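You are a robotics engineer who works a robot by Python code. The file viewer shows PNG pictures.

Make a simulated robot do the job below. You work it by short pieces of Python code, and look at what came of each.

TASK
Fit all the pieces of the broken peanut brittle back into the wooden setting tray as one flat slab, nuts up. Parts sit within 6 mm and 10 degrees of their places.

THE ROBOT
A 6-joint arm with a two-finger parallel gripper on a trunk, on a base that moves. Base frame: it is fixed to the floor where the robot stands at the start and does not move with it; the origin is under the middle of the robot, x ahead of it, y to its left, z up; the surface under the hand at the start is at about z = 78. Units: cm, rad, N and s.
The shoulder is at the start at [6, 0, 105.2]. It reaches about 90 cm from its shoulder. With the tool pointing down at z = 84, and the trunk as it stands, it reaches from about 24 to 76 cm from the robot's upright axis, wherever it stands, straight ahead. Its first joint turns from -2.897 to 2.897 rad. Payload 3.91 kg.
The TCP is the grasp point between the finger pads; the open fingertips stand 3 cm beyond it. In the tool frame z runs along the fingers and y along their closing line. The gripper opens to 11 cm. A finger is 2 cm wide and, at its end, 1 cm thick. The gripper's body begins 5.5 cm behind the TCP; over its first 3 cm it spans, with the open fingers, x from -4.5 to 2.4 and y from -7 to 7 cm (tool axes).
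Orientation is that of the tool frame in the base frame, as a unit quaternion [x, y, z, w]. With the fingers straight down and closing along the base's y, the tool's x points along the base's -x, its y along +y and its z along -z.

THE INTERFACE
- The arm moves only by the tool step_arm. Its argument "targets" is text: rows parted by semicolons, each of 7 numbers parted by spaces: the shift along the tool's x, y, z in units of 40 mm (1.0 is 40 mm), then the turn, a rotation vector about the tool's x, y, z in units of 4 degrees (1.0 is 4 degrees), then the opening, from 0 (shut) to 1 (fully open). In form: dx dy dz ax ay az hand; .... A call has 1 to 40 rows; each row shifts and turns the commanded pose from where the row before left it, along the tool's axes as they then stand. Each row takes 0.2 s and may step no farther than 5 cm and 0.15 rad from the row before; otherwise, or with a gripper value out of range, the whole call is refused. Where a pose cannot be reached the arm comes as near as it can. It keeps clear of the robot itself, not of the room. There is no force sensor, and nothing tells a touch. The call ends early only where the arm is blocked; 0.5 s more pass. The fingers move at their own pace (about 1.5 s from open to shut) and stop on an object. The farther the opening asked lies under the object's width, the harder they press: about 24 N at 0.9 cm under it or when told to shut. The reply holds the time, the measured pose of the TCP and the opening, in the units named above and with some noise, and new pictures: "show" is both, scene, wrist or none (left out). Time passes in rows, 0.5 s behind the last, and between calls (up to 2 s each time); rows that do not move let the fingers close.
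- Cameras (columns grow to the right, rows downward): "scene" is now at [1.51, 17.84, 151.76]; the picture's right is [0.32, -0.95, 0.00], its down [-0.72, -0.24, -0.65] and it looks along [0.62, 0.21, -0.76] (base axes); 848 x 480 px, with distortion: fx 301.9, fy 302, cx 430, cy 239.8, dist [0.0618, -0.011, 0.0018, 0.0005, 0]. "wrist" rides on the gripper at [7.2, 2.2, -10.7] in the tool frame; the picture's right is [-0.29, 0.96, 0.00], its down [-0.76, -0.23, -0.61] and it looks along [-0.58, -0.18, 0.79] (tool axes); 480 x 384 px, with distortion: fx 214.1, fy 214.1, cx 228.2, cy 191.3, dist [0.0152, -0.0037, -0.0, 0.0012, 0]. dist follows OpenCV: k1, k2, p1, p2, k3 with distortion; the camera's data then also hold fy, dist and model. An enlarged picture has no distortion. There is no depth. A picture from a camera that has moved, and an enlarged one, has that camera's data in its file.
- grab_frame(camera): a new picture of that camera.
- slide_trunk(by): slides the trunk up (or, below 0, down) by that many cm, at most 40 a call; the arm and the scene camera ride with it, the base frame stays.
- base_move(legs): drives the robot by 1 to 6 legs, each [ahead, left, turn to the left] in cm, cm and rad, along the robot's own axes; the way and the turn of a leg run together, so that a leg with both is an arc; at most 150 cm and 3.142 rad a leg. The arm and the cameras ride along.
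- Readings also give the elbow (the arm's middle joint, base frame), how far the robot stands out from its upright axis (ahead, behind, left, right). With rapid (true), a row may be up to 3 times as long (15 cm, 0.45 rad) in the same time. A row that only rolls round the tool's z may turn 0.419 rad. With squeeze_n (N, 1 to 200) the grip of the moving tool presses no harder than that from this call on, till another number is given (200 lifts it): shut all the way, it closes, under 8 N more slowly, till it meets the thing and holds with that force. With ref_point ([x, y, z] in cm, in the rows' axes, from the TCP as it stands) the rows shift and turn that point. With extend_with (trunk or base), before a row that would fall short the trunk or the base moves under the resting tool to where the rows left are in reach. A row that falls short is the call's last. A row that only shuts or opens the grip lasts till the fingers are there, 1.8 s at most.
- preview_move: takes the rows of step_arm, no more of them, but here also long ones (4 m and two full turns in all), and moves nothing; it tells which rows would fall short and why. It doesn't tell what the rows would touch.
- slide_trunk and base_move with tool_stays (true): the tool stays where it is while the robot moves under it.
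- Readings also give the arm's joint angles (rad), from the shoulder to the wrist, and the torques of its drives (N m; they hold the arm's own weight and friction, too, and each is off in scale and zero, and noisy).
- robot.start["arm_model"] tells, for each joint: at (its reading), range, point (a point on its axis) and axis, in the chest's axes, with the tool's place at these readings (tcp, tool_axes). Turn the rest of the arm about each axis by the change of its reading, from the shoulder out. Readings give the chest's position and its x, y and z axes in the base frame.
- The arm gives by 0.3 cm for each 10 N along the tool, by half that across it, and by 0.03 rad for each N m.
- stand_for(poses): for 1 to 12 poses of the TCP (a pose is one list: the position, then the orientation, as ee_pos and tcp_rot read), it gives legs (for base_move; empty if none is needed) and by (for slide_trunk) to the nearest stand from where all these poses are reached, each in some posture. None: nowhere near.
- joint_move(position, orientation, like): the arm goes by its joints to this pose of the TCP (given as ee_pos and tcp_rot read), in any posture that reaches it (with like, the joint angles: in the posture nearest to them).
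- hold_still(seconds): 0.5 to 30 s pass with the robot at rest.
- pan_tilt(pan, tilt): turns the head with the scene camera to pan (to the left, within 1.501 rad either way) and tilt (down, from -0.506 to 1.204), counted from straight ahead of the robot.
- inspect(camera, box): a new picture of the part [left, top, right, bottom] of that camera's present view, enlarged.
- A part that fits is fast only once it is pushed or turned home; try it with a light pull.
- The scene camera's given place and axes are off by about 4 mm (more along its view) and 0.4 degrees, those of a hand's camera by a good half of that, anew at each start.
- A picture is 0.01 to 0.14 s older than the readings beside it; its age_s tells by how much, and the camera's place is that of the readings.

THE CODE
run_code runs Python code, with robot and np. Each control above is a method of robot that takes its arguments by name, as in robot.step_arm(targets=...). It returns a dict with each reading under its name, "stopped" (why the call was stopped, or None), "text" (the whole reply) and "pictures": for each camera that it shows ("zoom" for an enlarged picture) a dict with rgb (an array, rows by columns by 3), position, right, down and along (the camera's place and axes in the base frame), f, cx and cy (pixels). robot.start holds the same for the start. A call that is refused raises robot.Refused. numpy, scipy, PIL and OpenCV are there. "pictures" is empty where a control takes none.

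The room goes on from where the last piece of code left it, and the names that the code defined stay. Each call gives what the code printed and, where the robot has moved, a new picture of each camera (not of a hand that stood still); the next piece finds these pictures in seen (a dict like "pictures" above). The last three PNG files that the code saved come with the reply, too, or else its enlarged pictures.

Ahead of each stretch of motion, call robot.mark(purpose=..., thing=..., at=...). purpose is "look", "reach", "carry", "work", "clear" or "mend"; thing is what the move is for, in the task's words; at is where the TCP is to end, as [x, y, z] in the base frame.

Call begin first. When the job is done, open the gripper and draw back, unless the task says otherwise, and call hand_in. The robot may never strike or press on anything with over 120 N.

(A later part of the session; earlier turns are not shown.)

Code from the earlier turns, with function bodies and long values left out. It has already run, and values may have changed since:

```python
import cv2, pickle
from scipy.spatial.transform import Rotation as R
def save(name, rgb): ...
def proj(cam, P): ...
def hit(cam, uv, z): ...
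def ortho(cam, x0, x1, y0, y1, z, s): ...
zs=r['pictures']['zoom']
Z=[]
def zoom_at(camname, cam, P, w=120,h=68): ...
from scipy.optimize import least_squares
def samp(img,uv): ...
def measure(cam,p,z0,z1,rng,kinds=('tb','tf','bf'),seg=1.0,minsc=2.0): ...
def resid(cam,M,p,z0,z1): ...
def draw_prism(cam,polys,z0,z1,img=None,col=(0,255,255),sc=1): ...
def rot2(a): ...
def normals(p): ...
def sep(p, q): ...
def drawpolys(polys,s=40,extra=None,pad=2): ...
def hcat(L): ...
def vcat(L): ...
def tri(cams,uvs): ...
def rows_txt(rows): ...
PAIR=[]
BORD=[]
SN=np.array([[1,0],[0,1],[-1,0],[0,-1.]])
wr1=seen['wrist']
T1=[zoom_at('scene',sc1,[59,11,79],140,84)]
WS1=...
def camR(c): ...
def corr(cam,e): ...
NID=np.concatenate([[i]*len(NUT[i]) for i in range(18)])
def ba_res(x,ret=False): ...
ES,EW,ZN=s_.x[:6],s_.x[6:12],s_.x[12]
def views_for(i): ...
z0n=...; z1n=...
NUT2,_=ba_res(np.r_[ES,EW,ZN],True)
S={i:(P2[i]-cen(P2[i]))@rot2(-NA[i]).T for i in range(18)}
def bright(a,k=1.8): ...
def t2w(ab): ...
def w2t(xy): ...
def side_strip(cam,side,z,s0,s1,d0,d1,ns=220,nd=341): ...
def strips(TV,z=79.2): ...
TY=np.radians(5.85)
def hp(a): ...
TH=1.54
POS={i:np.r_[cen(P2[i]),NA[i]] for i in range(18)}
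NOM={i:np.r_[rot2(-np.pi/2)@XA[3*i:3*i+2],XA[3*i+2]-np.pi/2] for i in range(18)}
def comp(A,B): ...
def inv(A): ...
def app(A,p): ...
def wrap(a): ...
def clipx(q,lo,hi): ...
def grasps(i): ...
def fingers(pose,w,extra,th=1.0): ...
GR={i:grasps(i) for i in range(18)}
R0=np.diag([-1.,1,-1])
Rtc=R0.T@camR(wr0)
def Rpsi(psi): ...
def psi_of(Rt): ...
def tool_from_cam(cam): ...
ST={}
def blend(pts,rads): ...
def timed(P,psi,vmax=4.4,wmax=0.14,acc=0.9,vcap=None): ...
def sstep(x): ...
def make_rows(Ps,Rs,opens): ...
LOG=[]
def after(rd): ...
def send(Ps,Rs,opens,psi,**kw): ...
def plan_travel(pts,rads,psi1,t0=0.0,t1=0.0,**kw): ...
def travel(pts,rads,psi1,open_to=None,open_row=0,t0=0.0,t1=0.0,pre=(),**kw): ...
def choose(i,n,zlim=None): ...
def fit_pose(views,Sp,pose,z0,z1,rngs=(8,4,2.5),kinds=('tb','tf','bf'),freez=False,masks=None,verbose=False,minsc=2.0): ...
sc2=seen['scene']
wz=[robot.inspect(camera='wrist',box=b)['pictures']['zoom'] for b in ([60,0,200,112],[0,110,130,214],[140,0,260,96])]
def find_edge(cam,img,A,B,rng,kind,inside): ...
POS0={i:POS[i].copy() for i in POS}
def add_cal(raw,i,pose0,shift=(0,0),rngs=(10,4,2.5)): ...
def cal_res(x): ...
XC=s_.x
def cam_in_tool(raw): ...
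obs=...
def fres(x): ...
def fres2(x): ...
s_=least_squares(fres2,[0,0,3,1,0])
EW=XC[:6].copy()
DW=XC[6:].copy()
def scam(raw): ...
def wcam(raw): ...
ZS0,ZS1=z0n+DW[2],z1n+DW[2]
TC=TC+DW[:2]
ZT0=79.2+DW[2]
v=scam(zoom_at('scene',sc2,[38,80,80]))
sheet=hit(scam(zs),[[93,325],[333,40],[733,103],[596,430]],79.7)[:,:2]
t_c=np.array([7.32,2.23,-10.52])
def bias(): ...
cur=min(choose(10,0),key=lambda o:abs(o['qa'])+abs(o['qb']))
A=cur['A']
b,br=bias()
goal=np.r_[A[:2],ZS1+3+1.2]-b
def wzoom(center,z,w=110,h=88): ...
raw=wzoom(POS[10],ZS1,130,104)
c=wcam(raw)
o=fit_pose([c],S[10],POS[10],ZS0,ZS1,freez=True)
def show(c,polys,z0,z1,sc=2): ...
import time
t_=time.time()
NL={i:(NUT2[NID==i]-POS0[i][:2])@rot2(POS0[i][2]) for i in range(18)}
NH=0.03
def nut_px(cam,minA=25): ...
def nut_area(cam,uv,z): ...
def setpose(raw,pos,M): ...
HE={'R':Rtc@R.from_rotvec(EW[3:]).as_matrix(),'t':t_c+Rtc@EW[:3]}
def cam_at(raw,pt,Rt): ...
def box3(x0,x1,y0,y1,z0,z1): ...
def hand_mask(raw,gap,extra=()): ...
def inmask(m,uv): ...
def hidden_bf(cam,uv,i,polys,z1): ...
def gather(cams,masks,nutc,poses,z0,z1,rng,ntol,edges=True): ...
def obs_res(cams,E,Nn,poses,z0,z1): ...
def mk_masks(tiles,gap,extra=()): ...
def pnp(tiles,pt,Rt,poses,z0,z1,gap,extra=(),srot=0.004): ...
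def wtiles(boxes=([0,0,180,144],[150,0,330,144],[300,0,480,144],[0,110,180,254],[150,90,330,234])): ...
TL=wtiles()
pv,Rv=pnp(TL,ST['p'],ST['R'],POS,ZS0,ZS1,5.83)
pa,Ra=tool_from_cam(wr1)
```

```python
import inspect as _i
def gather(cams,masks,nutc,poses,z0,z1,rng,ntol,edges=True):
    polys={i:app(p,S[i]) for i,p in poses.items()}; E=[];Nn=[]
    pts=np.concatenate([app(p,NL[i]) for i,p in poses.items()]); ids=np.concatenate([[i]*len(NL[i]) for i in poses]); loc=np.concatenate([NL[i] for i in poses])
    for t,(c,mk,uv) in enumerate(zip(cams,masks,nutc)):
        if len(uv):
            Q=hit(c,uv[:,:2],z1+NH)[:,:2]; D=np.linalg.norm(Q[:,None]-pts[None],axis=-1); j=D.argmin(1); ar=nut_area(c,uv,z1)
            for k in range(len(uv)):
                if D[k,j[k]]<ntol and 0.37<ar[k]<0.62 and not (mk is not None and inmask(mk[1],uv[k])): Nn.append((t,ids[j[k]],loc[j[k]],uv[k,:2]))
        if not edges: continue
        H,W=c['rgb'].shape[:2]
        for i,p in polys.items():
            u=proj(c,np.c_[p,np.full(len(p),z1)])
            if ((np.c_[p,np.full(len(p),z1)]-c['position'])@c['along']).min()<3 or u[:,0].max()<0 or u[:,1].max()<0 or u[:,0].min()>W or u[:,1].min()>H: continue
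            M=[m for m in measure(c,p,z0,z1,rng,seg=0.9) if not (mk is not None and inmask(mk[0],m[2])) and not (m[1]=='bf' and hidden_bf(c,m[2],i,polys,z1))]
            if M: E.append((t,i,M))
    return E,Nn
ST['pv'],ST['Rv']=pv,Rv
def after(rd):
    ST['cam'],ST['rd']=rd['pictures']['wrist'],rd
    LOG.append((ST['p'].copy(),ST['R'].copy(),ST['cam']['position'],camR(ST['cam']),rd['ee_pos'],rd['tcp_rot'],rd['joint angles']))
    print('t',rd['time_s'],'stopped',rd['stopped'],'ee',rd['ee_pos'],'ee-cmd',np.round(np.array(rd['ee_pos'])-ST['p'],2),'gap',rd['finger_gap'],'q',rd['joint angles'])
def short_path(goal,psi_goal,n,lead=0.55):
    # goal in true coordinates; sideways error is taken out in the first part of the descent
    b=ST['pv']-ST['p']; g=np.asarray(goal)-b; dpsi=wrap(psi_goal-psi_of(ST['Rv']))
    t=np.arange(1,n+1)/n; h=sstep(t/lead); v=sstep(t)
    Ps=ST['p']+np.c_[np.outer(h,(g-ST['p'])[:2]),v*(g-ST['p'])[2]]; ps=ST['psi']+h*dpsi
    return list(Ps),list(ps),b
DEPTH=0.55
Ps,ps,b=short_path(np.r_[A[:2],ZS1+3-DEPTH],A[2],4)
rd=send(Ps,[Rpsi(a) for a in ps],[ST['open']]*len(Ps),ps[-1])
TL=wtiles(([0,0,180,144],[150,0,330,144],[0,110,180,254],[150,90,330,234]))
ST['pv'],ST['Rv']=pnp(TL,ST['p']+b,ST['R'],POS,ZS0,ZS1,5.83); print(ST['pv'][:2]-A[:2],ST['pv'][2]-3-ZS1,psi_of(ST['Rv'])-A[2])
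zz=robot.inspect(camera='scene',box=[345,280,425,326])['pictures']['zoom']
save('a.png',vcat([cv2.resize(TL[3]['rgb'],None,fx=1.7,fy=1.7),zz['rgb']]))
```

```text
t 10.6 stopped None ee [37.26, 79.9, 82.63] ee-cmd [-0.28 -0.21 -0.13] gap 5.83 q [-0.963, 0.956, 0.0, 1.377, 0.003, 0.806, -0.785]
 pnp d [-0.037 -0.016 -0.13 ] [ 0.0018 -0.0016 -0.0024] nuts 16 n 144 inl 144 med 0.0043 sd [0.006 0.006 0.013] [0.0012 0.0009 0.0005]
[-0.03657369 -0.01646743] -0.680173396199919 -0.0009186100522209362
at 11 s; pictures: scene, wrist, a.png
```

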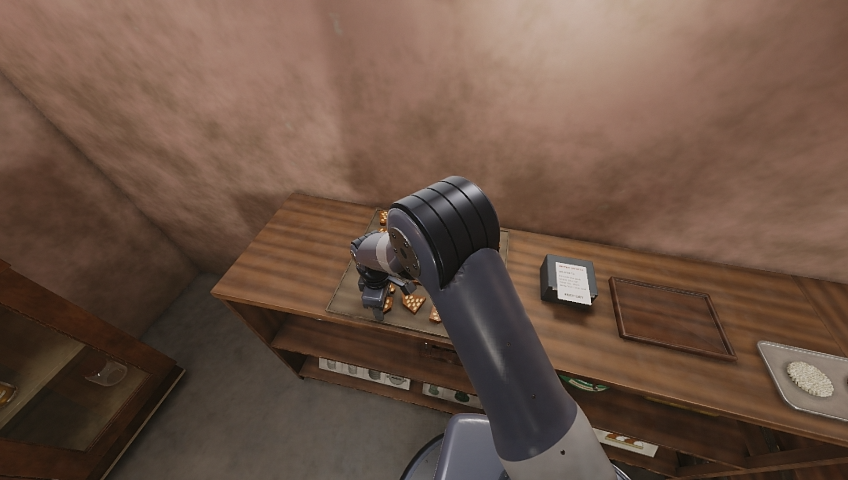

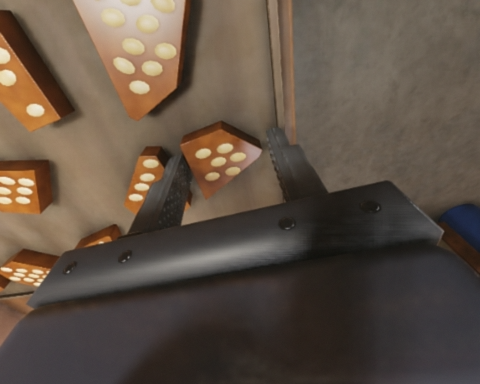

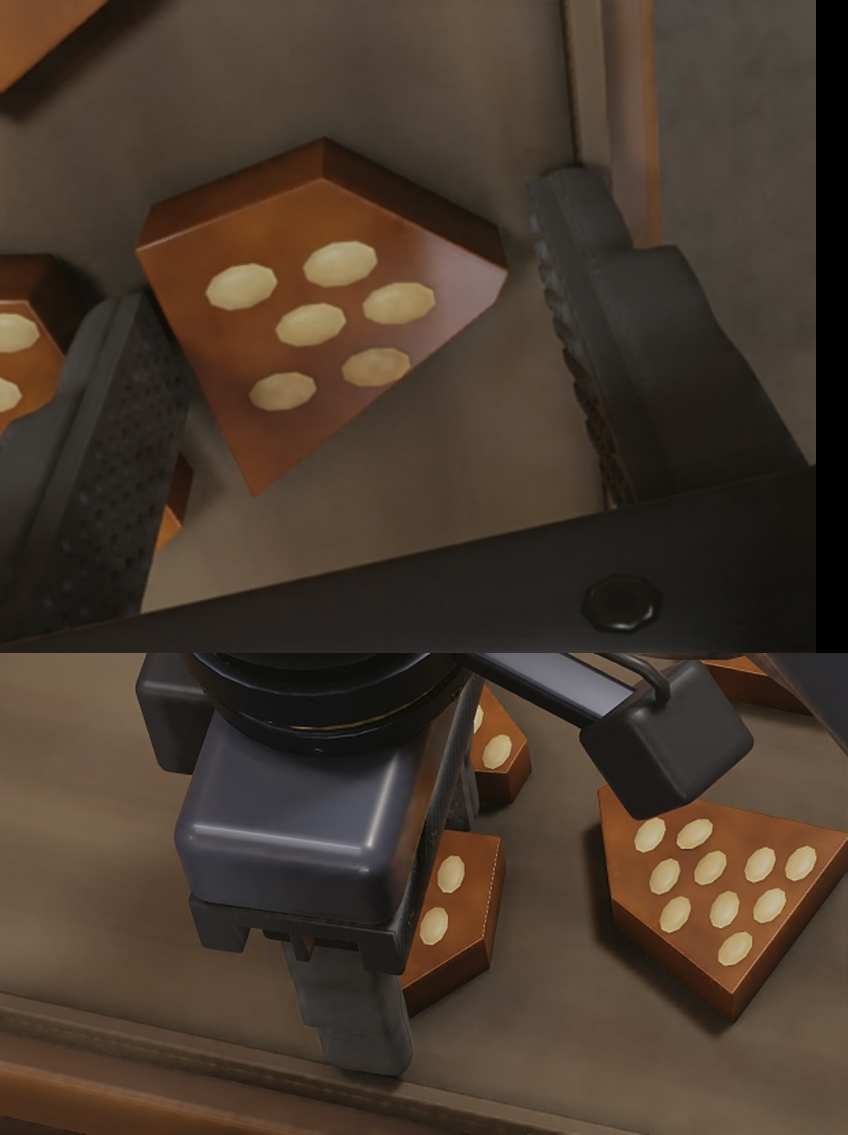

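```python
rd=send([ST['p']],[ST['R']],[0.0],ST['psi'],squeeze_n=12)
def held_fit(tiles,i,hp0,ztop0,gap,tilt=False,verbose=True,first=0.5):
    # hand frame: origin TCP, z up, x=-tool x, y=tool y. returns piece pose in it and height of its top
    masks=mk_masks(tiles,gap); nutc=[nut_px(t) for t in tiles]; x=np.r_[hp0,ztop0,0,0]; x0=x.copy()
    def cams(x):
        Rx=R.from_rotvec([-x[4],-x[5],0]).as_matrix(); piv=np.array([0,0,ztop0])
        return [cam_at(t,piv-Rx@piv,Rx@R0) for t in tiles]
    for rng,ntol,ed in ((0,first,False),(0,0.2,False),(4,0.1,True),(2.5,0.08,True)):
        E,Nn=gather(cams(x),masks,nutc,{i:x[:3]},x[3]-TH,x[3],rng,ntol,ed)
        f=lambda x: np.r_[obs_res(cams(x),E,Nn,{i:x[:3]},x[3]-TH,x[3])/(0.015 if ed else 0.04),(x-x0)/[.4,.4,.15,.3 if ed else .05,*([0.05 if tilt and ed else 1e-4]*2)]]
        s_=least_squares(f,x,loss='cauchy' if ed else 'soft_l1',x_scale=[.1,.1,.02,.1,.01,.01]); x=s_.x
    rr=s_.fun[:-6]*0.015; sd=np.sqrt(np.diag(np.linalg.inv(s_.jac.T@s_.jac)))
    if verbose: print(' held d',np.round(x-x0,3),'depth',round(x[3]+3,3),'nuts',len(Nn),'n',len(rr),'inl',int((abs(rr)<0.03).sum()),'med',round(float(np.median(abs(rr))),4) if len(rr) else None,'sd',np.round(sd,3))
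    return x
def held_tiles(): return wtiles(([160,95,290,199],))
HT=held_tiles(); hp0=inv(cur['gp'])
x=held_fit(HT,10,hp0,-3+0.68,rd['finger_gap']); xt=held_fit(HT,10,hp0,-3+0.68,rd['finger_gap'],tilt=True)
print(cur['w'])
save('a.png',show(cam_at(HT[0],np.zeros(3),R0),[app(x[:3],S[10])],x[3]-TH,x[3])[0])
```

```text
t 11.5 stopped None ee [37.43, 79.96, 82.58] ee-cmd [-0.11 -0.15 -0.18] gap 5.04 q [-0.963, 0.955, 0.0, 1.379, 0.002, 0.808, -0.785]
 held d [ 0.089  0.015  0.004 -0.076  0.     0.   ] depth 0.604 nuts 4 n 26 inl 26 med 0.0043 sd [0.019 0.009 0.005 0.036 0.    0.   ]
 held d [ 0.087  0.014  0.005 -0.067  0.005  0.003] depth 0.613 nuts 4 n 26 inl 26 med 0.0027 sd [0.019 0.01  0.005 0.037 0.012 0.01 ]
5.110502302787964
at 12 s; pictures: scene, wrist, a.png
```

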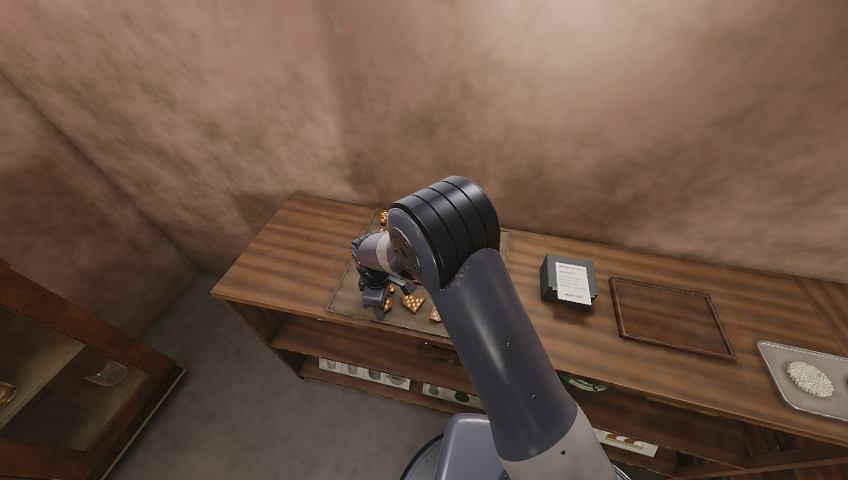

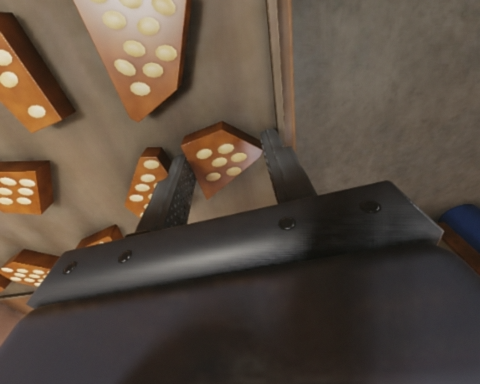

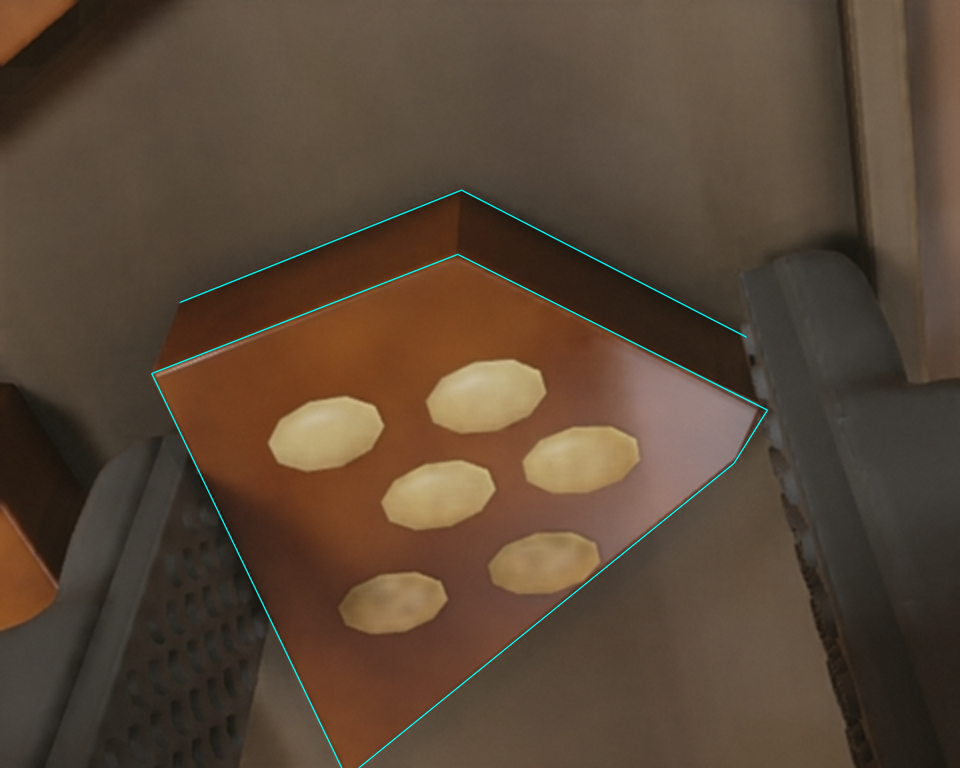

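```python
HA,HB=7.87,10.89
PLACED={}   # world poses of the pieces in the tray
SHEET={i:POS[i] for i in POS}
def TW(): return np.r_[TC,TY]
RSIDE={0:3,1:0,2:1,3:2}
def layout(cur_i,squeeze=0.03):
    free=[i for i in range(18) if i not in PLACED]; fixed={i:comp(inv(TW()),PLACED[i]) for i in PLACED}
    def f(x):
        ps={i:app(fixed[i],S[i]) for i in fixed}; ps.update({i:app(x[3*k:3*k+3],S[i]) for k,i in enumerate(free)}); N={i:normals(ps[i]) for i in ps}; r_=[]
        for i,k,j,m in PAIR:
            if i in fixed and j in fixed: continue
            p,q=ps[i],ps[j]; w=min(1,np.linalg.norm(p[k]-p[(k+1)%len(p)])/1.5); g=0.15
            if cur_i in (i,j) and (i in fixed or j in fixed): g=0.15-squeeze*abs(N[i][k][1]); w*=2
            r_+=[w*((q[m]-p[k])@N[i][k]-g),w*((q[(m+1)%len(q)]-p[k])@N[i][k]-g)]
        for i,k,sd in BORD:
            if i in fixed: continue
            s2=RSIDE[sd]; p=ps[i]; h=(HA,HB)[s2%2]; w=2 if i==cur_i else 1
            r_+=[w*(h-p[k]@SN[s2]-0.15),w*(h-p[(k+1)%len(p)]@SN[s2]-0.15)]
        return np.array(r_)
    s_=least_squares(f,np.concatenate([NOM[i] for i in free]))
    return {i:comp(TW(),s_.x[3*k:3*k+3]) for k,i in enumerate(free)}
def clear(i,pose):
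    p=app(pose,S[i]); d={j:sep(p,app(PLACED[j],S[j])) for j in PLACED if j!=i}; q=w2t(p)
    for s2 in range(4): d['rim%d'%s2]=(HA,HB)[s2%2]-(q@SN[s2]).max()
    return {k:round(float(v),3) for k,v in d.items() if v<0.6}
def approach_offset(i,pose):
    best=(-1,np.zeros(2))
    for r_ in (0,0.1,0.2,0.3):
        for a in np.arange(0,6.28,0.26):
            d=r_*np.array([np.cos(a),np.sin(a)]); c=min(list(clear(i,pose+np.r_[d,0]).values())+[0.3])-0.12*r_
            if c>best[0]: best=(c,d)
    return best[1]
def to_hand(pv,Rv): return np.r_[pv[:2],psi_of(Rv)]
others={j:p for j,p in SHEET.items() if j!=10}
TL=wtiles(([0,0,180,144],[150,0,330,144],[0,110,180,254]))
ST['pv'],ST['Rv']=pnp(TL,ST['pv'],ST['R'],others,ZS0,ZS1,5.04); print(ZS1-(ST['pv'][2]-3))
cams=[cam_at(t,ST['pv'],ST['Rv']) for t in TL]
E,Nn=gather(cams,mk_masks(TL,5.04),[nut_px(t) for t in TL],others,ZS0,ZS1,2.5,0.08)
for kind in ('tb','tf','bf'):
    rr=np.concatenate([resid(cams[t],[m for m in M if m[1]==kind],app(others[i],S[i]),ZS0,ZS1) for t,i,M in E]); print(kind,len(rr),np.median(rr))
cur['depth']=ZS1-(ST['pv'][2]-3); cur['hp']=x[:3]; cur['xh']=x
LAY=layout(10); tgt=LAY[10]; print(comp(inv(TW()),tgt),NOM[10],clear(10,tgt)); off=approach_offset(10,tgt); print(off)
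B=comp(tgt,inv(cur['hp'])); B[2]=cur['B'][2]+wrap(B[2]-cur['B'][2]); cur['tgt'],cur['off']=tgt,off
BZ=0.1
zh=ZT0+TH+0.7+TH-cur['depth']+3
goal=np.r_[B[:2]+off,zh-BZ]; print(goal,B)
robot.mark(purpose='carry',thing='peanut brittle piece',at=[float(v) for v in np.r_[B[:2],ZT0+TH-cur['depth']+3]])
rd=travel([np.r_[ST['p'][:2],93],np.r_[goal[:2],93],goal],[(8,18),(14,6)],B[2],t0=3,t1=2.5)
del SHEET[10]
HT=held_tiles(); x2=held_fit(HT,10,cur['hp'],cur['xh'][3],rd['finger_gap'],tilt=True)
```

```text
pnp d [-0.008 -0.085  0.061] [ 0.0005 -0.0004 -0.0024] nuts 13 n 105 inl 105 med 0.0037 sd [0.008 0.008 0.025] [0.0013 0.0014 0.0005]
0.6196352107451872
tb 32 -0.0037760114797361424
tf 19 -0.002823179467409398
bf 28 -0.0005036173096690036
[-1.28729982 -8.78203688 -1.57424078] [-1.29509558 -8.77666934 -1.57361188] {'rim3': 0.148}
[0.10124405 0.17248085]
[59.55255577  2.42442643 85.33626736] [59.45131171  2.25194559  0.098298  ]
rows 26
t 17.9 stopped None ee [59.58, 2.37, 85.33] ee-cmd [ 0.03 -0.05 -0.01] gap 5.04 q [0.621, 1.18, 0.0, 0.791, -0.002, 1.169, -0.717]
 held d [-0.038  0.004  0.004  0.046  0.004  0.011] depth 0.65 nuts 2 n 22 inl 21 med 0.0042 sd [0.024 0.016 0.009 0.049 0.016 0.011]
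at 18 s; pictures: scene, wrist, 120_zoom.png, 121_zoom.png, 123_zoom.png
```

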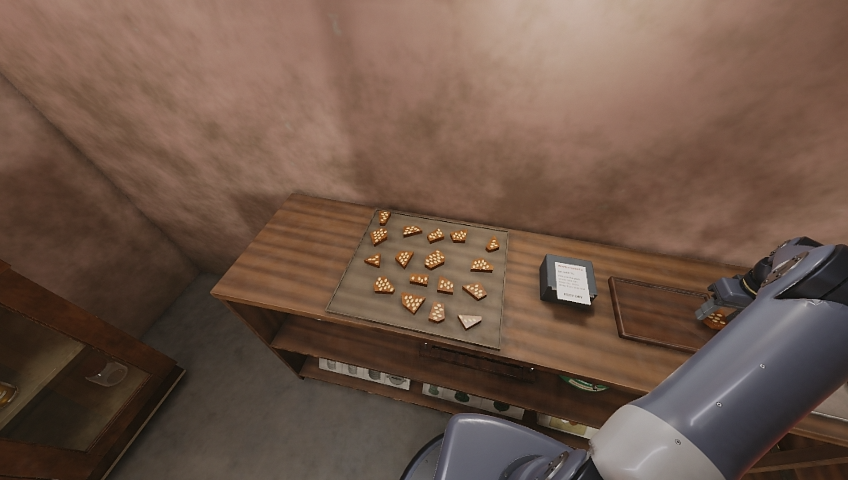

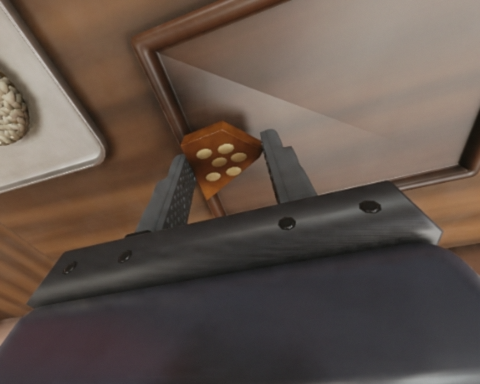

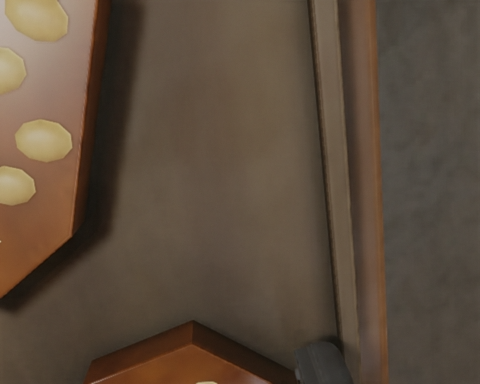

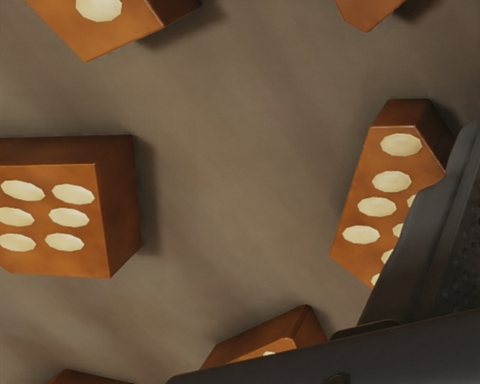

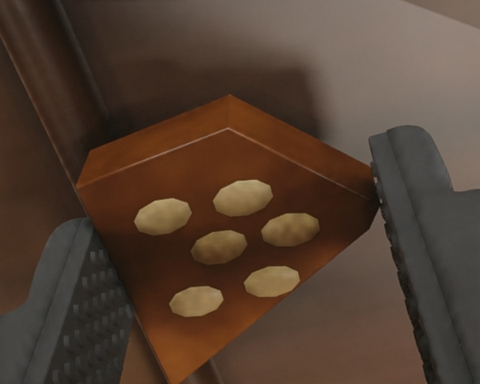

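```python
TL=wtiles(([110,0,290,144],[330,90,480,210],[170,170,260,242],[250,0,430,144]))
pv=ST['p']+[0,0,BZ]
def strip1(cam,sd,s0,s1,z,label=''):
    h=(HA,HB)[sd%2]; ss,dd,im=side_strip(cam,sd,z,s0,s1,h-1.2,h+2.2,ns=160); o=np.vstack([bright(im,1.8),np.full((50,341,3),255,np.uint8)]); cp=w2t(cam['position'][:2])
    for d in np.arange(-1,2.01,0.25):
        x=int(round((d+1.2)*100)); cv2.line(o,(x,152),(x,168),(0,0,255),1)
        if abs(d*2-round(d*2))<1e-6: cv2.putText(o,f'{d:.1f}',(x-14,181),0,0.4,(0,0,0),1)
    cv2.putText(o,f"s{sd} {label} slope {(cp@SN[sd]-h)/(cam['position'][2]-z):.2f}",(5,202),0,0.5,(200,0,0),1); return np.pad(o,((0,0),(0,6),(0,0)))
cs=[cam_at(t,pv,ST['R']) for t in TL]
r1=hcat([strip1(cs[0],3,-7.5,-2,ZT0),strip1(cs[0],2,5,10.5,ZT0),strip1(cs[1],1,-7.5,2,ZT0),strip1(cs[1],0,3,10,ZT0)])
TS=[scam(Z[4]),scam(T1[0])]
r2=hcat([strip1(TS[0],3,-7.5,7,ZT0,'sc0'),strip1(TS[0],2,-10,10,ZT0,'sc0'),strip1(TS[0],1,-7.5,7,ZT0,'sc0'),strip1(TS[0],0,-10,10,ZT0,'sc0')])
r3=hcat([strip1(TS[1],3,-7.5,7,ZT0,'sc1'),strip1(TS[1],2,-10,10,ZT0,'sc1'),strip1(TS[1],1,-7.5,7,ZT0,'sc1'),strip1(TS[1],0,-10,10,ZT0,'sc1')])
save('a.png',vcat([r1,r2,r3])); save('b.png',bright(hcat([t['rgb'] for t in TL[:3]]),1.5))
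```

```text
at 18 s; pictures: a.png, b.png
```

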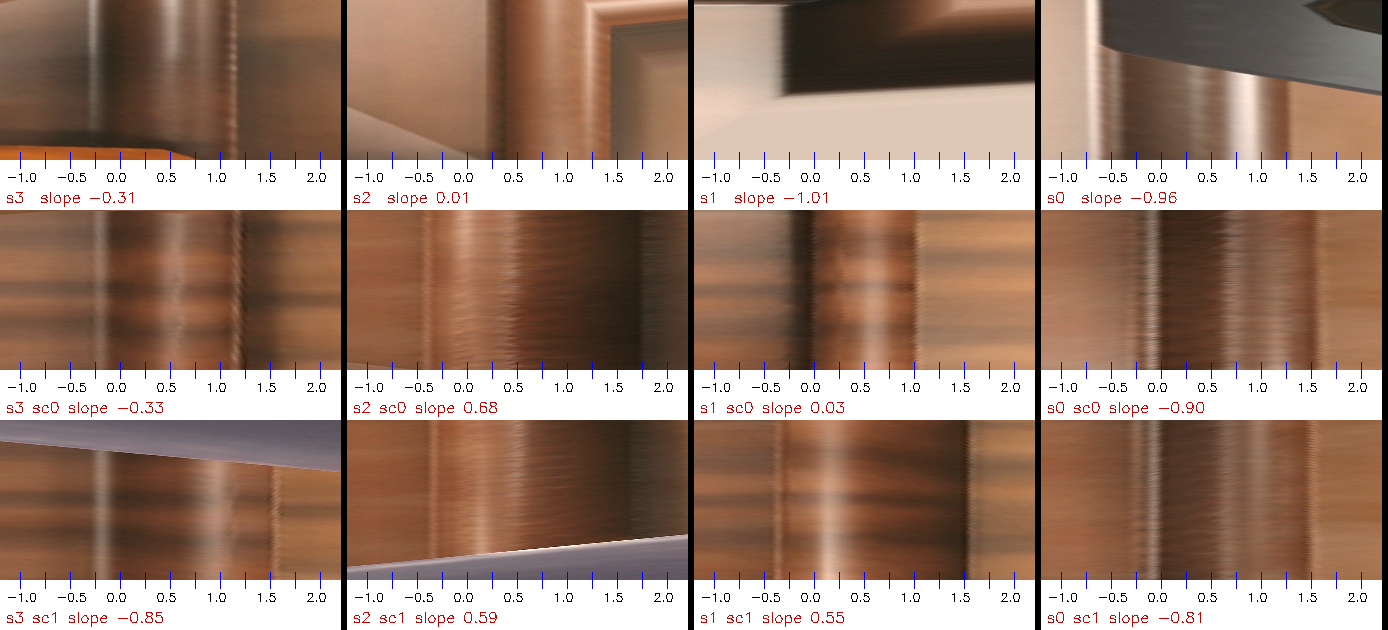

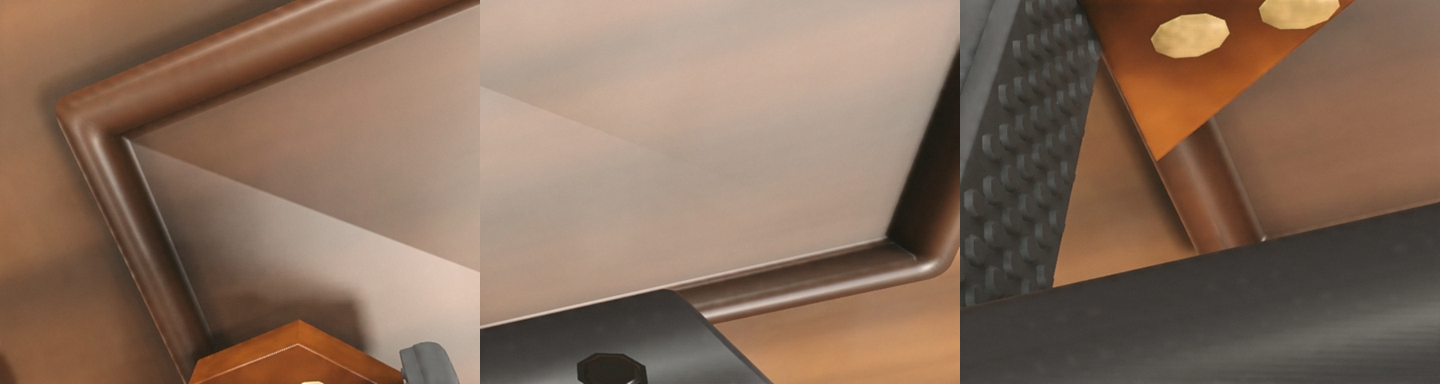

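```python
sc3=seen['scene']; T3=scam(robot.inspect(camera='scene',box=[600,268,745,350])['pictures']['zoom'])
print(sc3['position'],sc3['along'],sc3['right'])
r3=hcat([strip1(T3,3,-7.5,7,ZT0,'now'),strip1(T3,2,-10,10,ZT0,'now'),strip1(T3,1,-7.5,7,ZT0,'now'),strip1(T3,0,-10,10,ZT0,'now')])
pv=ST['p']+[0,0,BZ]+np.r_[rot2(TY)@[0.375,-0.07],0]
hp=x2[:3]; zt_=pv[2]+x2[3]
o,_=show(T3,[app(comp(np.r_[pv[:2],ST['psi']],hp),S[10])],zt_-TH,zt_,sc=2)
save('a.png',vcat([r3,o[300:900,900:]]))
```

```text
[  4.3   56.21 151.78] [ 0.6159  0.2092 -0.7595] [ 3.208e-01 -9.472e-01 -8.000e-04]
at 18 s; pictures: a.png
```

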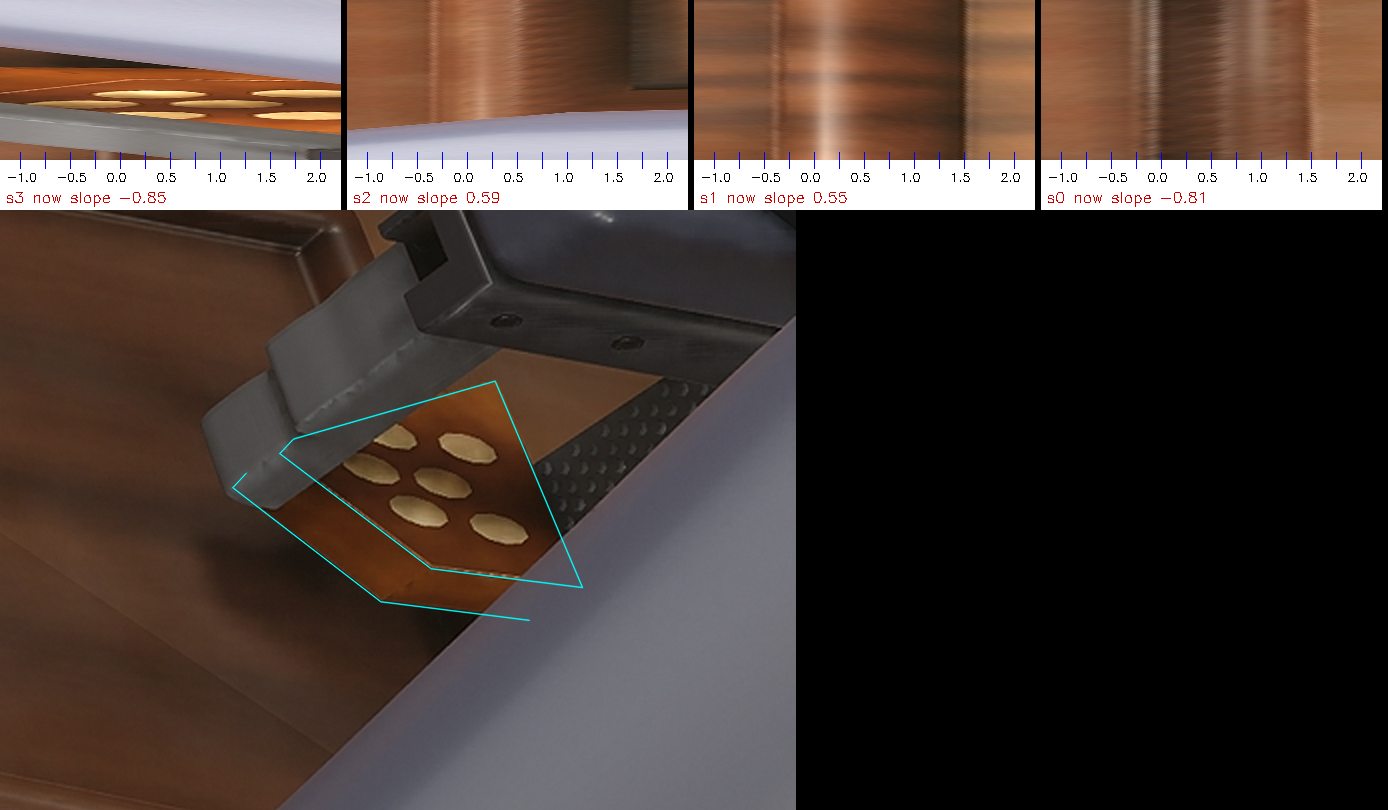

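```python
ST['pv'],ST['Rv']=pv,R.from_rotvec([0,0,-0.0]).as_matrix()@ST['R']
cur['hp']=x2[:3]; cur['depth']=0.63
def lower(zbot,off,tgt):
    B=comp(tgt,inv(cur['hp'])); b=ST['pv']-ST['p']; dpsi=wrap(B[2]-psi_of(ST['Rv']))
    g=np.r_[B[:2],zbot+TH-cur['depth']+3]-b; p0=ST['p']; Ps=[];ps=[]
    for h,v,o in ((.6,.06,1),(1,.2,1),(1,.48,1),(1,.8,.9),(1,.97,.4),(1,1,0)):
        Ps.append(np.r_[p0[:2]+h*(g[:2]+off-p0[:2])-(1-o)*off,p0[2]+v*(g[2]-p0[2])]); ps.append(ST['psi']+h*dpsi)
    print('shift',np.round(g-p0,3),round(dpsi,4))
    rd=send(Ps,[Rpsi(a) for a in ps],[0.]*len(Ps),ps[-1]); ST['pv']=ST['p']+b; ST['Rv']=Rpsi(B[2]); return rd
rd=lower(ZT0+0.2,cur['off']*0.7,cur['tgt'])
TL=wtiles(([110,0,290,144],[330,90,480,210],[160,95,290,199]))
cs=[cam_at(t,ST['pv'],ST['Rv']) for t in TL]
x3=held_fit(TL[2:],10,cur['hp'],-3+cur['depth'],rd['finger_gap'],tilt=True)
r1=hcat([strip1(cs[0],3,-7.5,-2,ZT0),strip1(cs[0],2,5,10.5,ZT0),strip1(cs[1],1,-7.5,2,ZT0),strip1(cs[1],0,3,10,ZT0)])
T3=scam(robot.inspect(camera='scene',box=[670,290,745,335])['pictures']['zoom'])
zt_=ST['pv'][2]+x3[3]
save('a.png',vcat([r1,hcat([bright(TL[2]['rgb'],1.6),draw_prism(T3,[app(cur['tgt'],S[10])],zt_-TH,zt_,img=bright(T3['rgb'],1.5))])]))
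```

```text
shift [-0.441 -0.141 -2.05 ] -0.0037
t 19.2 stopped None ee [59.13, 2.23, 83.17] ee-cmd [ 0.02 -0.05 -0.12] gap 5.04 q [0.627, 1.204, 0.0, 0.813, -0.002, 1.122, -0.724]
 held d [ 0.003 -0.006  0.     0.018  0.003  0.01 ] depth 0.648 nuts 2 n 22 inl 21 med 0.0041 sd [0.021 0.015 0.008 0.044 0.015 0.01 ]
at 19 s; pictures: scene, wrist, a.png
```

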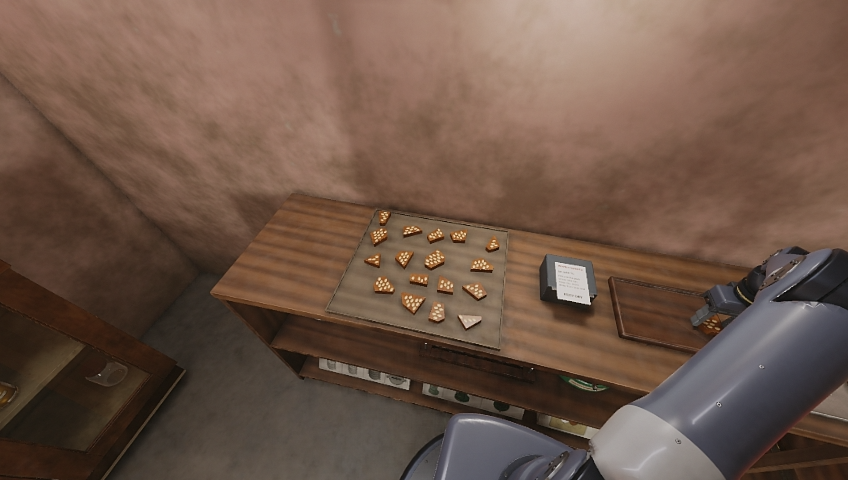

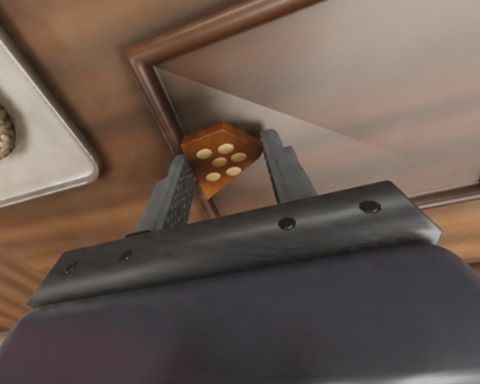

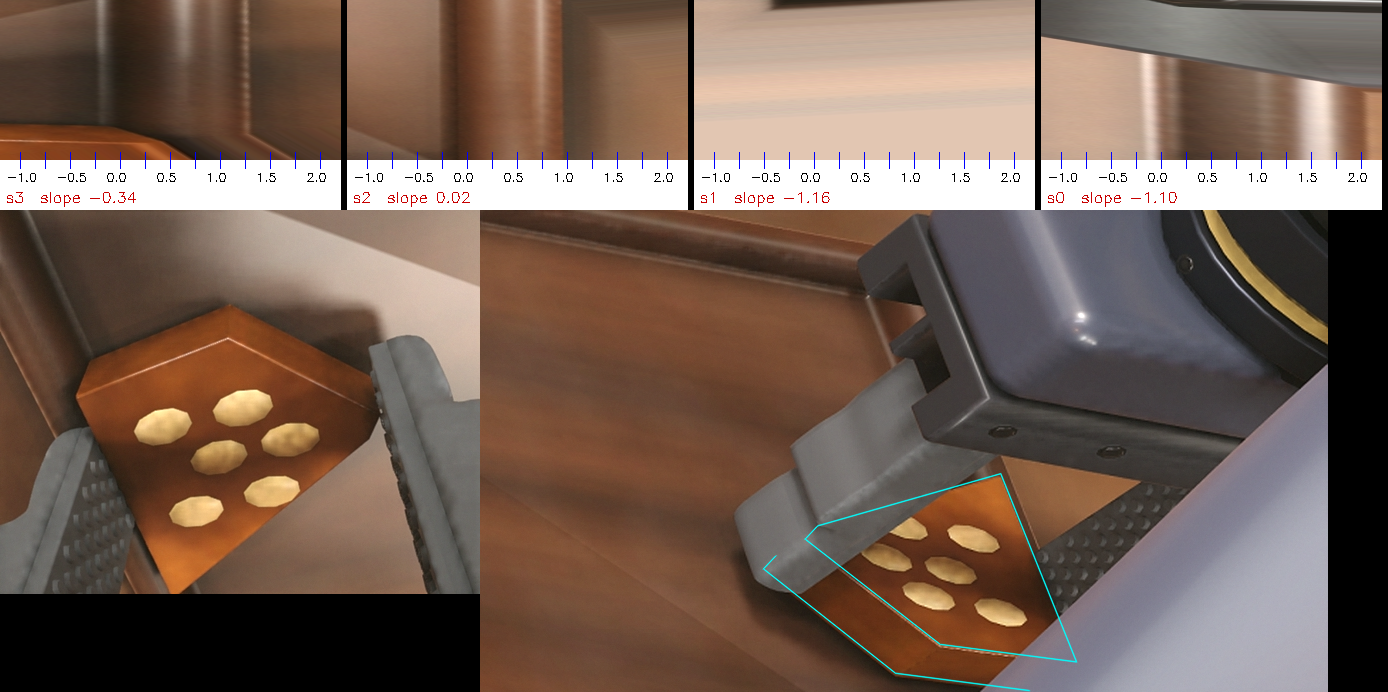

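```python
def find_nuts(c,img,mask,pose,i,z,tol):
    # local search round each expected nut; returns (local xy, pixel)
    out=[]; p=app(pose,S[i]); n=normals(p); H,W=img.shape[:2]; gg=np.arange(-0.9,0.901,0.03); GX,GY=np.meshgrid(gg,gg,indexing='ij'); RR=np.hypot(GX,GY)
    for l in NL[i]:
        w=app(pose,l); P=np.r_[w,z]
        if (P-c['position'])@c['along']<3: continue
        u=proj(c,P)
        if not(8<u[0]<W-8 and 8<u[1]<H-8): continue
        Q=np.stack([w[0]+GX,w[1]+GY,np.full_like(GX,z)],-1); uv=proj(c,Q); o=samp(img,uv)
        bad=(uv[...,0]<1)|(uv[...,1]<1)|(uv[...,0]>W-2)|(uv[...,1]>H-2)
        if mask is not None: bad|=samp(mask,uv)>0
        ins=((Q[...,None,:2]-p)*n).sum(-1).max(-1)<tol*0.5
        f=cv2.GaussianBlur((o[...,1]-0.5*o[...,0]-0.35*o[...,2])/(o[...,0]+40),(0,0),0.7)
        ok=ins&~bad
        if ok.sum()<900 or (ok&(RR<0.2+tol)).sum()<30: continue
        lo=np.percentile(f[ok],25); hi=np.percentile(f[ok&(RR<0.2+tol*0.5)],75) if (ok&(RR<0.2+tol*0.5)).any() else lo
        if hi-lo<0.045: continue
        m=((f>(lo+hi)/2)&ins).astype(np.uint8); m=cv2.morphologyEx(m,cv2.MORPH_OPEN,np.ones((5,5),np.uint8))
        nn,lab,st,ce=cv2.connectedComponentsWithStats(m); best=None
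        for k in range(1,nn):
            d=np.array([gg[0]+ce[k][1]*0.03,gg[0]+ce[k][0]*0.03]); ar=st[k][4]*0.0009
            if np.linalg.norm(d)<tol and 0.38<ar<0.62 and not (cv2.dilate((lab==k).astype(np.uint8),np.ones((3,3),np.uint8))>0)[bad].any(): best=d
        if best is not None: out.append((l,proj(c,np.r_[w+best,z])))
    return out
def gather(cams,masks,nutc,poses,z0,z1,rng,ntol,edges=True):
    polys={i:app(p,S[i]) for i,p in poses.items()}; E=[];Nn=[]
    for t,(c,mk) in enumerate(zip(cams,masks)):
        img=c['rgb'].astype(np.float32); H,W=img.shape[:2]
        for i,p in polys.items():
            P=np.c_[p,np.full(len(p),z1)]; u=proj(c,P)
            if ((P-c['position'])@c['along']).min()<3 or u[:,0].max()<0 or u[:,1].max()<0 or u[:,0].min()>W or u[:,1].min()>H: continue
            Nn+=[(t,i,l,uv) for l,uv in find_nuts(c,img,None if mk is None else mk[0],poses[i],i,z1+NH,min(ntol,0.42))]
            if not edges: continue
            M=[m for m in measure(c,p,z0,z1,rng,seg=0.9) if not (mk is not None and inmask(mk[0],m[2])) and not (m[1]=='bf' and hidden_bf(c,m[2],i,polys,z1))]
            if M: E.append((t,i,M))
    return E,Nn
def fit_piece(cams,masks,i,pose0,others,z0,z1,label=''):
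    x=np.array(pose0,float); polys={j:app(p,S[j]) for j,p in others.items() if j!=i}
    for rng,ntol,ed in ((0,0.42,False),(0,0.2,False),(3.5,0.1,True),(2.5,0.08,True)):
        E,Nn=gather(cams,masks,None,{i:x},z0,z1,rng,ntol,ed)
        E=[(t,j,[m for m in M if not(m[1]=='bf' and hidden_bf(cams[t],m[2],i,polys,z1))]) for t,j,M in E]; E=[e for e in E if e[2]]
        f=lambda x: np.r_[obs_res(cams,E,Nn,{i:x},z0,z1)/(0.015 if ed else 0.04),(x-pose0)/[.4,.4,.1]]
        s_=least_squares(f,x,loss='cauchy' if ed else 'soft_l1',x_scale=[.1,.1,.02]); x=s_.x
    rr=s_.fun[:-3]*0.015; sd=np.sqrt(np.diag(np.linalg.inv(s_.jac.T@s_.jac)))
    return dict(pose=x,nuts=len(Nn),n=len(rr),inl=int((abs(rr)<0.03).sum()),sd=sd,ok=len(rr)>=10 and (abs(rr)<0.03).mean()>0.7 and sd[:2].max()<0.03 and len(Nn)>=1)
def survey_tray(update=True):
    sc=robot.grab_frame(camera='scene')['pictures']['scene']; ST['sc']=sc
    cs=[scam(zoom_at('scene',sc,np.r_[t2w([0,b_]),ZT0+1],130,80)) for b_ in (-4,5)]
    for i in list(PLACED):
        o=fit_piece(cs,[None]*2,i,PLACED[i],PLACED,ZT0,ZT0+TH); d=o['pose']-PLACED[i]
        if abs(d[:2]).max()>0.025 or abs(d[2])>0.006 or not o['ok'] or i==list(PLACED)[-1]: print(' tray',i,'moved',np.round(d,3),o['nuts'],o['n'],o['inl'],o['ok'])
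        if update and o['ok']: PLACED[i]=o['pose']
    i=list(PLACED)[-1]; print(' gaps',i,clear(i,PLACED[i])); ST['tv']=cs
    return cs
def tray_img(cs,s=32):
    o=ortho(cs[0],TC[0]-10.5,TC[0]+10.5,TC[1]-13,TC[1]+13,ZT0+TH,s); o2=ortho(cs[1],TC[0]-10.5,TC[0]+10.5,TC[1]-13,TC[1]+13,ZT0+TH,s)
    m=(o.sum(-1)==0)|((np.arange(o.shape[1])[None]<11*s)&(o2.sum(-1)>0)); o[m]=o2[m]; o=bright(o,1.3)
    f=lambda p: np.round(np.stack([(TC[1]+13-p[...,1])*s,(TC[0]+10.5-p[...,0])*s],-1)*16).astype(np.int32)
    for i,p in PLACED.items(): cv2.polylines(o,[f(app(p,S[i]))],True,(0,255,255),1,cv2.LINE_AA,4)
    return o
BIAS={'tray':np.array([0.31,0.03,0.1]),'piv':np.array([37.,80]),'b0':np.array([0,0,0.12])}
def sheet_bias(xy): d=np.asarray(xy)-BIAS['piv']; return BIAS['b0']+np.array([-0.0045*d[1],0.002*d[0],0])
SB=([0,0,180,144],[150,0,330,144],[300,0,480,144],[0,110,180,254],[150,90,330,234],[300,90,480,234])
def go_pick(i,n,flip=None,extra=1.4,release=True):
    global cur
    os_=choose(i,n); [print(' option',np.round(o['A'],2),np.round(o['B'],2),round(o['qa'],2),round(o['qb'],2)) for o in os_]
    cost=lambda o: abs(o['A'][2]-ST['psi'])+abs(o['B'][2]-o['A'][2])+0.3*(abs(o['qa'])+abs(o['qb']))+100*(max(abs(o['qa']),abs(o['qb']))>2.85)
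    new=os_[flip] if flip is not None else min(os_,key=cost); A=new['A']
    assert w2t(A[:2]-9.5*np.array([np.cos(A[2]),np.sin(A[2])]))[0]<21.5,'camera near wall'
    goal=np.r_[A[:2],ZS1+3+1.2]-sheet_bias(A[:2])
    Ps,ps=plan_travel([np.r_[ST['p'][:2],91.5],np.r_[goal[:2],91.5],goal],[(6,14),(14,5)],A[2],t0=2.5,t1=2.0)
    if release:
        robot.mark(purpose='clear',thing='peanut brittle piece',at=[float(v) for v in ST['p']+[0,0,3]])
        PLACED[cur['i']]=cur.get('final',cur['tgt']); o1=(cur['w']+0.9)/11
        robot.step_arm(targets=rows_txt([[0]*6+[o1]])); ST['open']=o1
    cur=new
    robot.mark(purpose='reach',thing='peanut brittle piece',at=[float(v) for v in np.r_[A[:2],ZS1+3-DEPTH]])
    o2=(cur['w']+extra)/11
    if abs(o2-ST['open'])*11<0.35: o2=ST['open']
    op=[ST['open'] if k<5 else o2 for k in range(len(Ps))]; print('rows',len(Ps))
    rd=send(Ps,[Rpsi(a) for a in ps],op,A[2])
    look_sheet()
def look_sheet():
    i=cur['i']; gap=ST['rd']['finger_gap']; TL=wtiles(SB); ST['TL']=TL
    ST['pv'],ST['Rv']=pnp(TL,ST['p']+sheet_bias(ST['p'][:2]),ST['R'],SHEET,ZS0,ZS1,gap)
    cams=[cam_at(t,ST['pv'],ST['Rv']) for t in TL]; o=fit_piece(cams,mk_masks(TL,gap),i,SHEET[i],SHEET,ZS0,ZS1)
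    print(' piece',i,np.round(o['pose']-SHEET[i],3),o['nuts'],o['n'],o['inl'],o['ok']); cur['seen']=o
    F=fingers(comp(o['pose'],cur['gp']),cur['w'],(gap-cur['w'])/2); print(' finger room',min([(round(sep(f,app(SHEET[j],S[j])),2),j) for j in SHEET if j!=i for f in F]+[(9,-1)]))
    w=cam_at(ST['cam'],ST['pv'],ST['Rv']); ST['dbg']=show(w,[app(p,S[j]) for j,p in SHEET.items() if np.linalg.norm(p[:2]-ST['pv'][:2])<16],ZS0,ZS1)[0][:540]
DEPTH=0.5
go_pick(13,2)
cs=survey_tray(); save('a.png',hcat([ST['dbg'][:,100:800],tray_img(cs,26)]))
```

```text
option [48.79 67.28  1.28] [54.12  1.14 -3.49] -0.65 2.8
 option [48.79 67.28 -1.87] [54.12  1.14 -0.34] 2.49 -0.35
rows 22
t 25.1 stopped None ee [48.74, 67.23, 84.68] ee-cmd [ 0.01 -0.03  0.14] gap 6.01 q [-0.62, 0.892, 0.0, 1.428, -0.005, 0.82, 2.489]
 pnp d [0.104 0.087 0.257] [-0.0043  0.0003  0.0016] nuts 30 n 181 inl 178 med 0.0043 sd [0.008 0.009 0.005] [0.0014 0.0011 0.0004]
 piece 13 [ 0.012  0.004 -0.002] 6 37 37 True
 finger room (np.float64(1.63), 16)
 tray 10 moved [-0.207  0.075  0.007] 12 74 72 True
 gaps 10 {'rim3': 0.231}
at 25 s; pictures: scene, wrist, a.png
```

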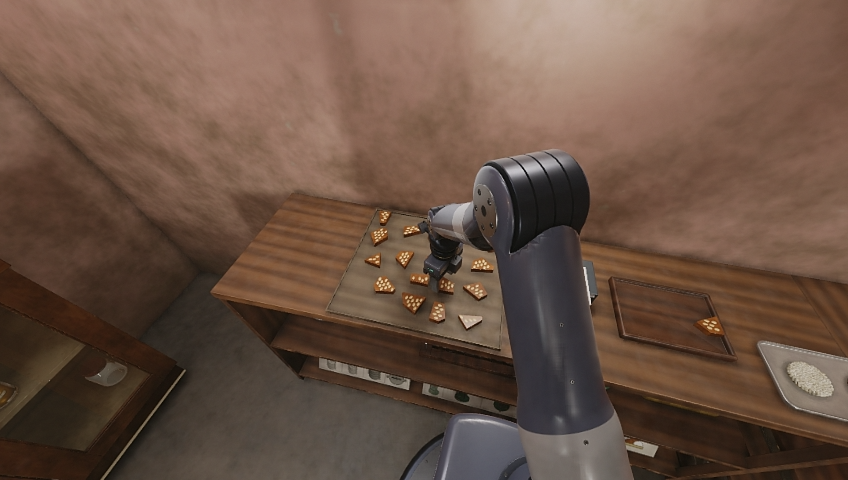

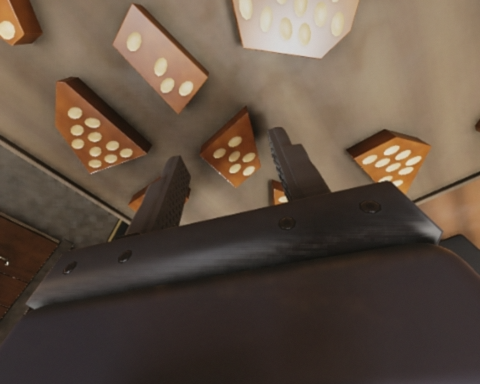

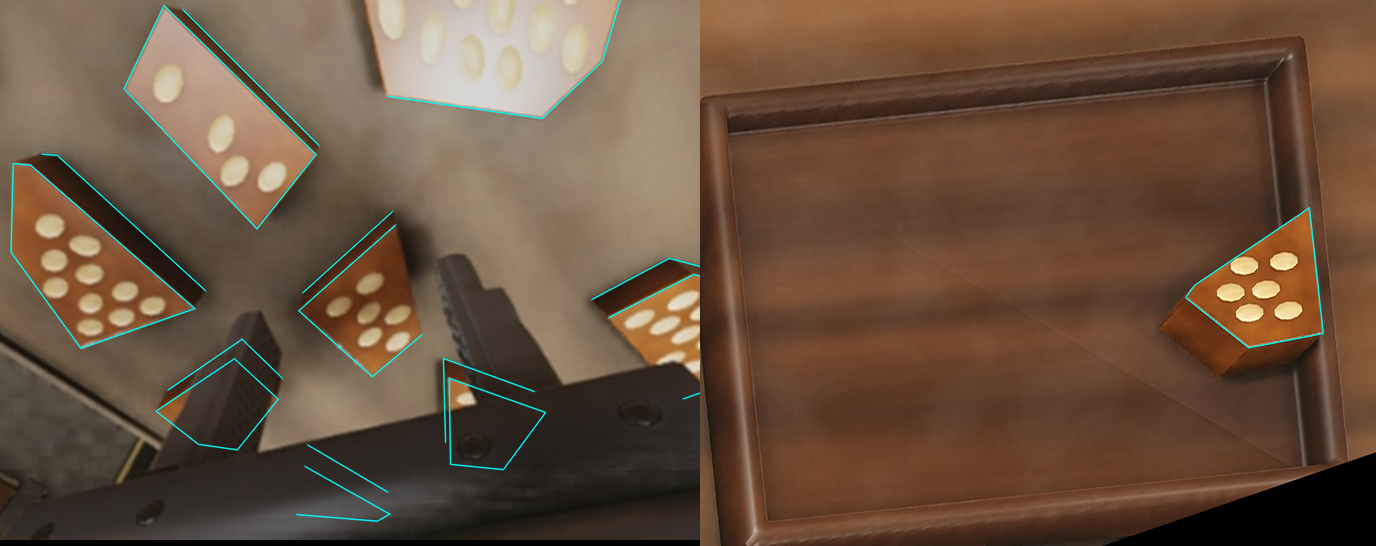

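```python
print(ST['sc']['position'],ST['sc']['along'],ST['sc']['right'])
c_=cs[0]
r3=hcat([strip1(c_,3,-7.5,7,ZT0,'now'),strip1(c_,2,-10,10,ZT0,'now'),strip1(cs[1],1,-7.5,7,ZT0,'now'),strip1(c_,0,-10,10,ZT0,'now')])
r2=hcat([strip1(TS[1],3,-7.5,7,ZT0,'sc1'),strip1(TS[1],2,-10,10,ZT0,'sc1'),strip1(TS[1],1,-7.5,7,ZT0,'sc1'),strip1(TS[1],0,-10,10,ZT0,'sc1')])
zz=scam(zoom_at('scene',ST['sc'],np.r_[PLACED[10][:2],80],70,42))
save('a.png',vcat([r2,r3,hcat([bright(zz['rgb'],1.5)])]))
for z in (-0.2,-0.1,0,0.1):
    o=fit_piece([zz],[None],10,PLACED[10],PLACED,ZT0+z,ZT0+z+TH); print(z,np.round(comp(inv(TW()),o['pose'])-NOM[10],3))
```

```text
[  4.26  56.46 151.75] [ 0.6161  0.208  -0.7597] [ 3.208e-01 -9.472e-01  9.000e-04]
-0.2 [-0.057 -0.072  0.006]
-0.1 [-0.127  0.012  0.006]
0 [-0.196  0.095  0.006]
0.1 [-0.266  0.178  0.006]
at 25 s; pictures: a.png
```

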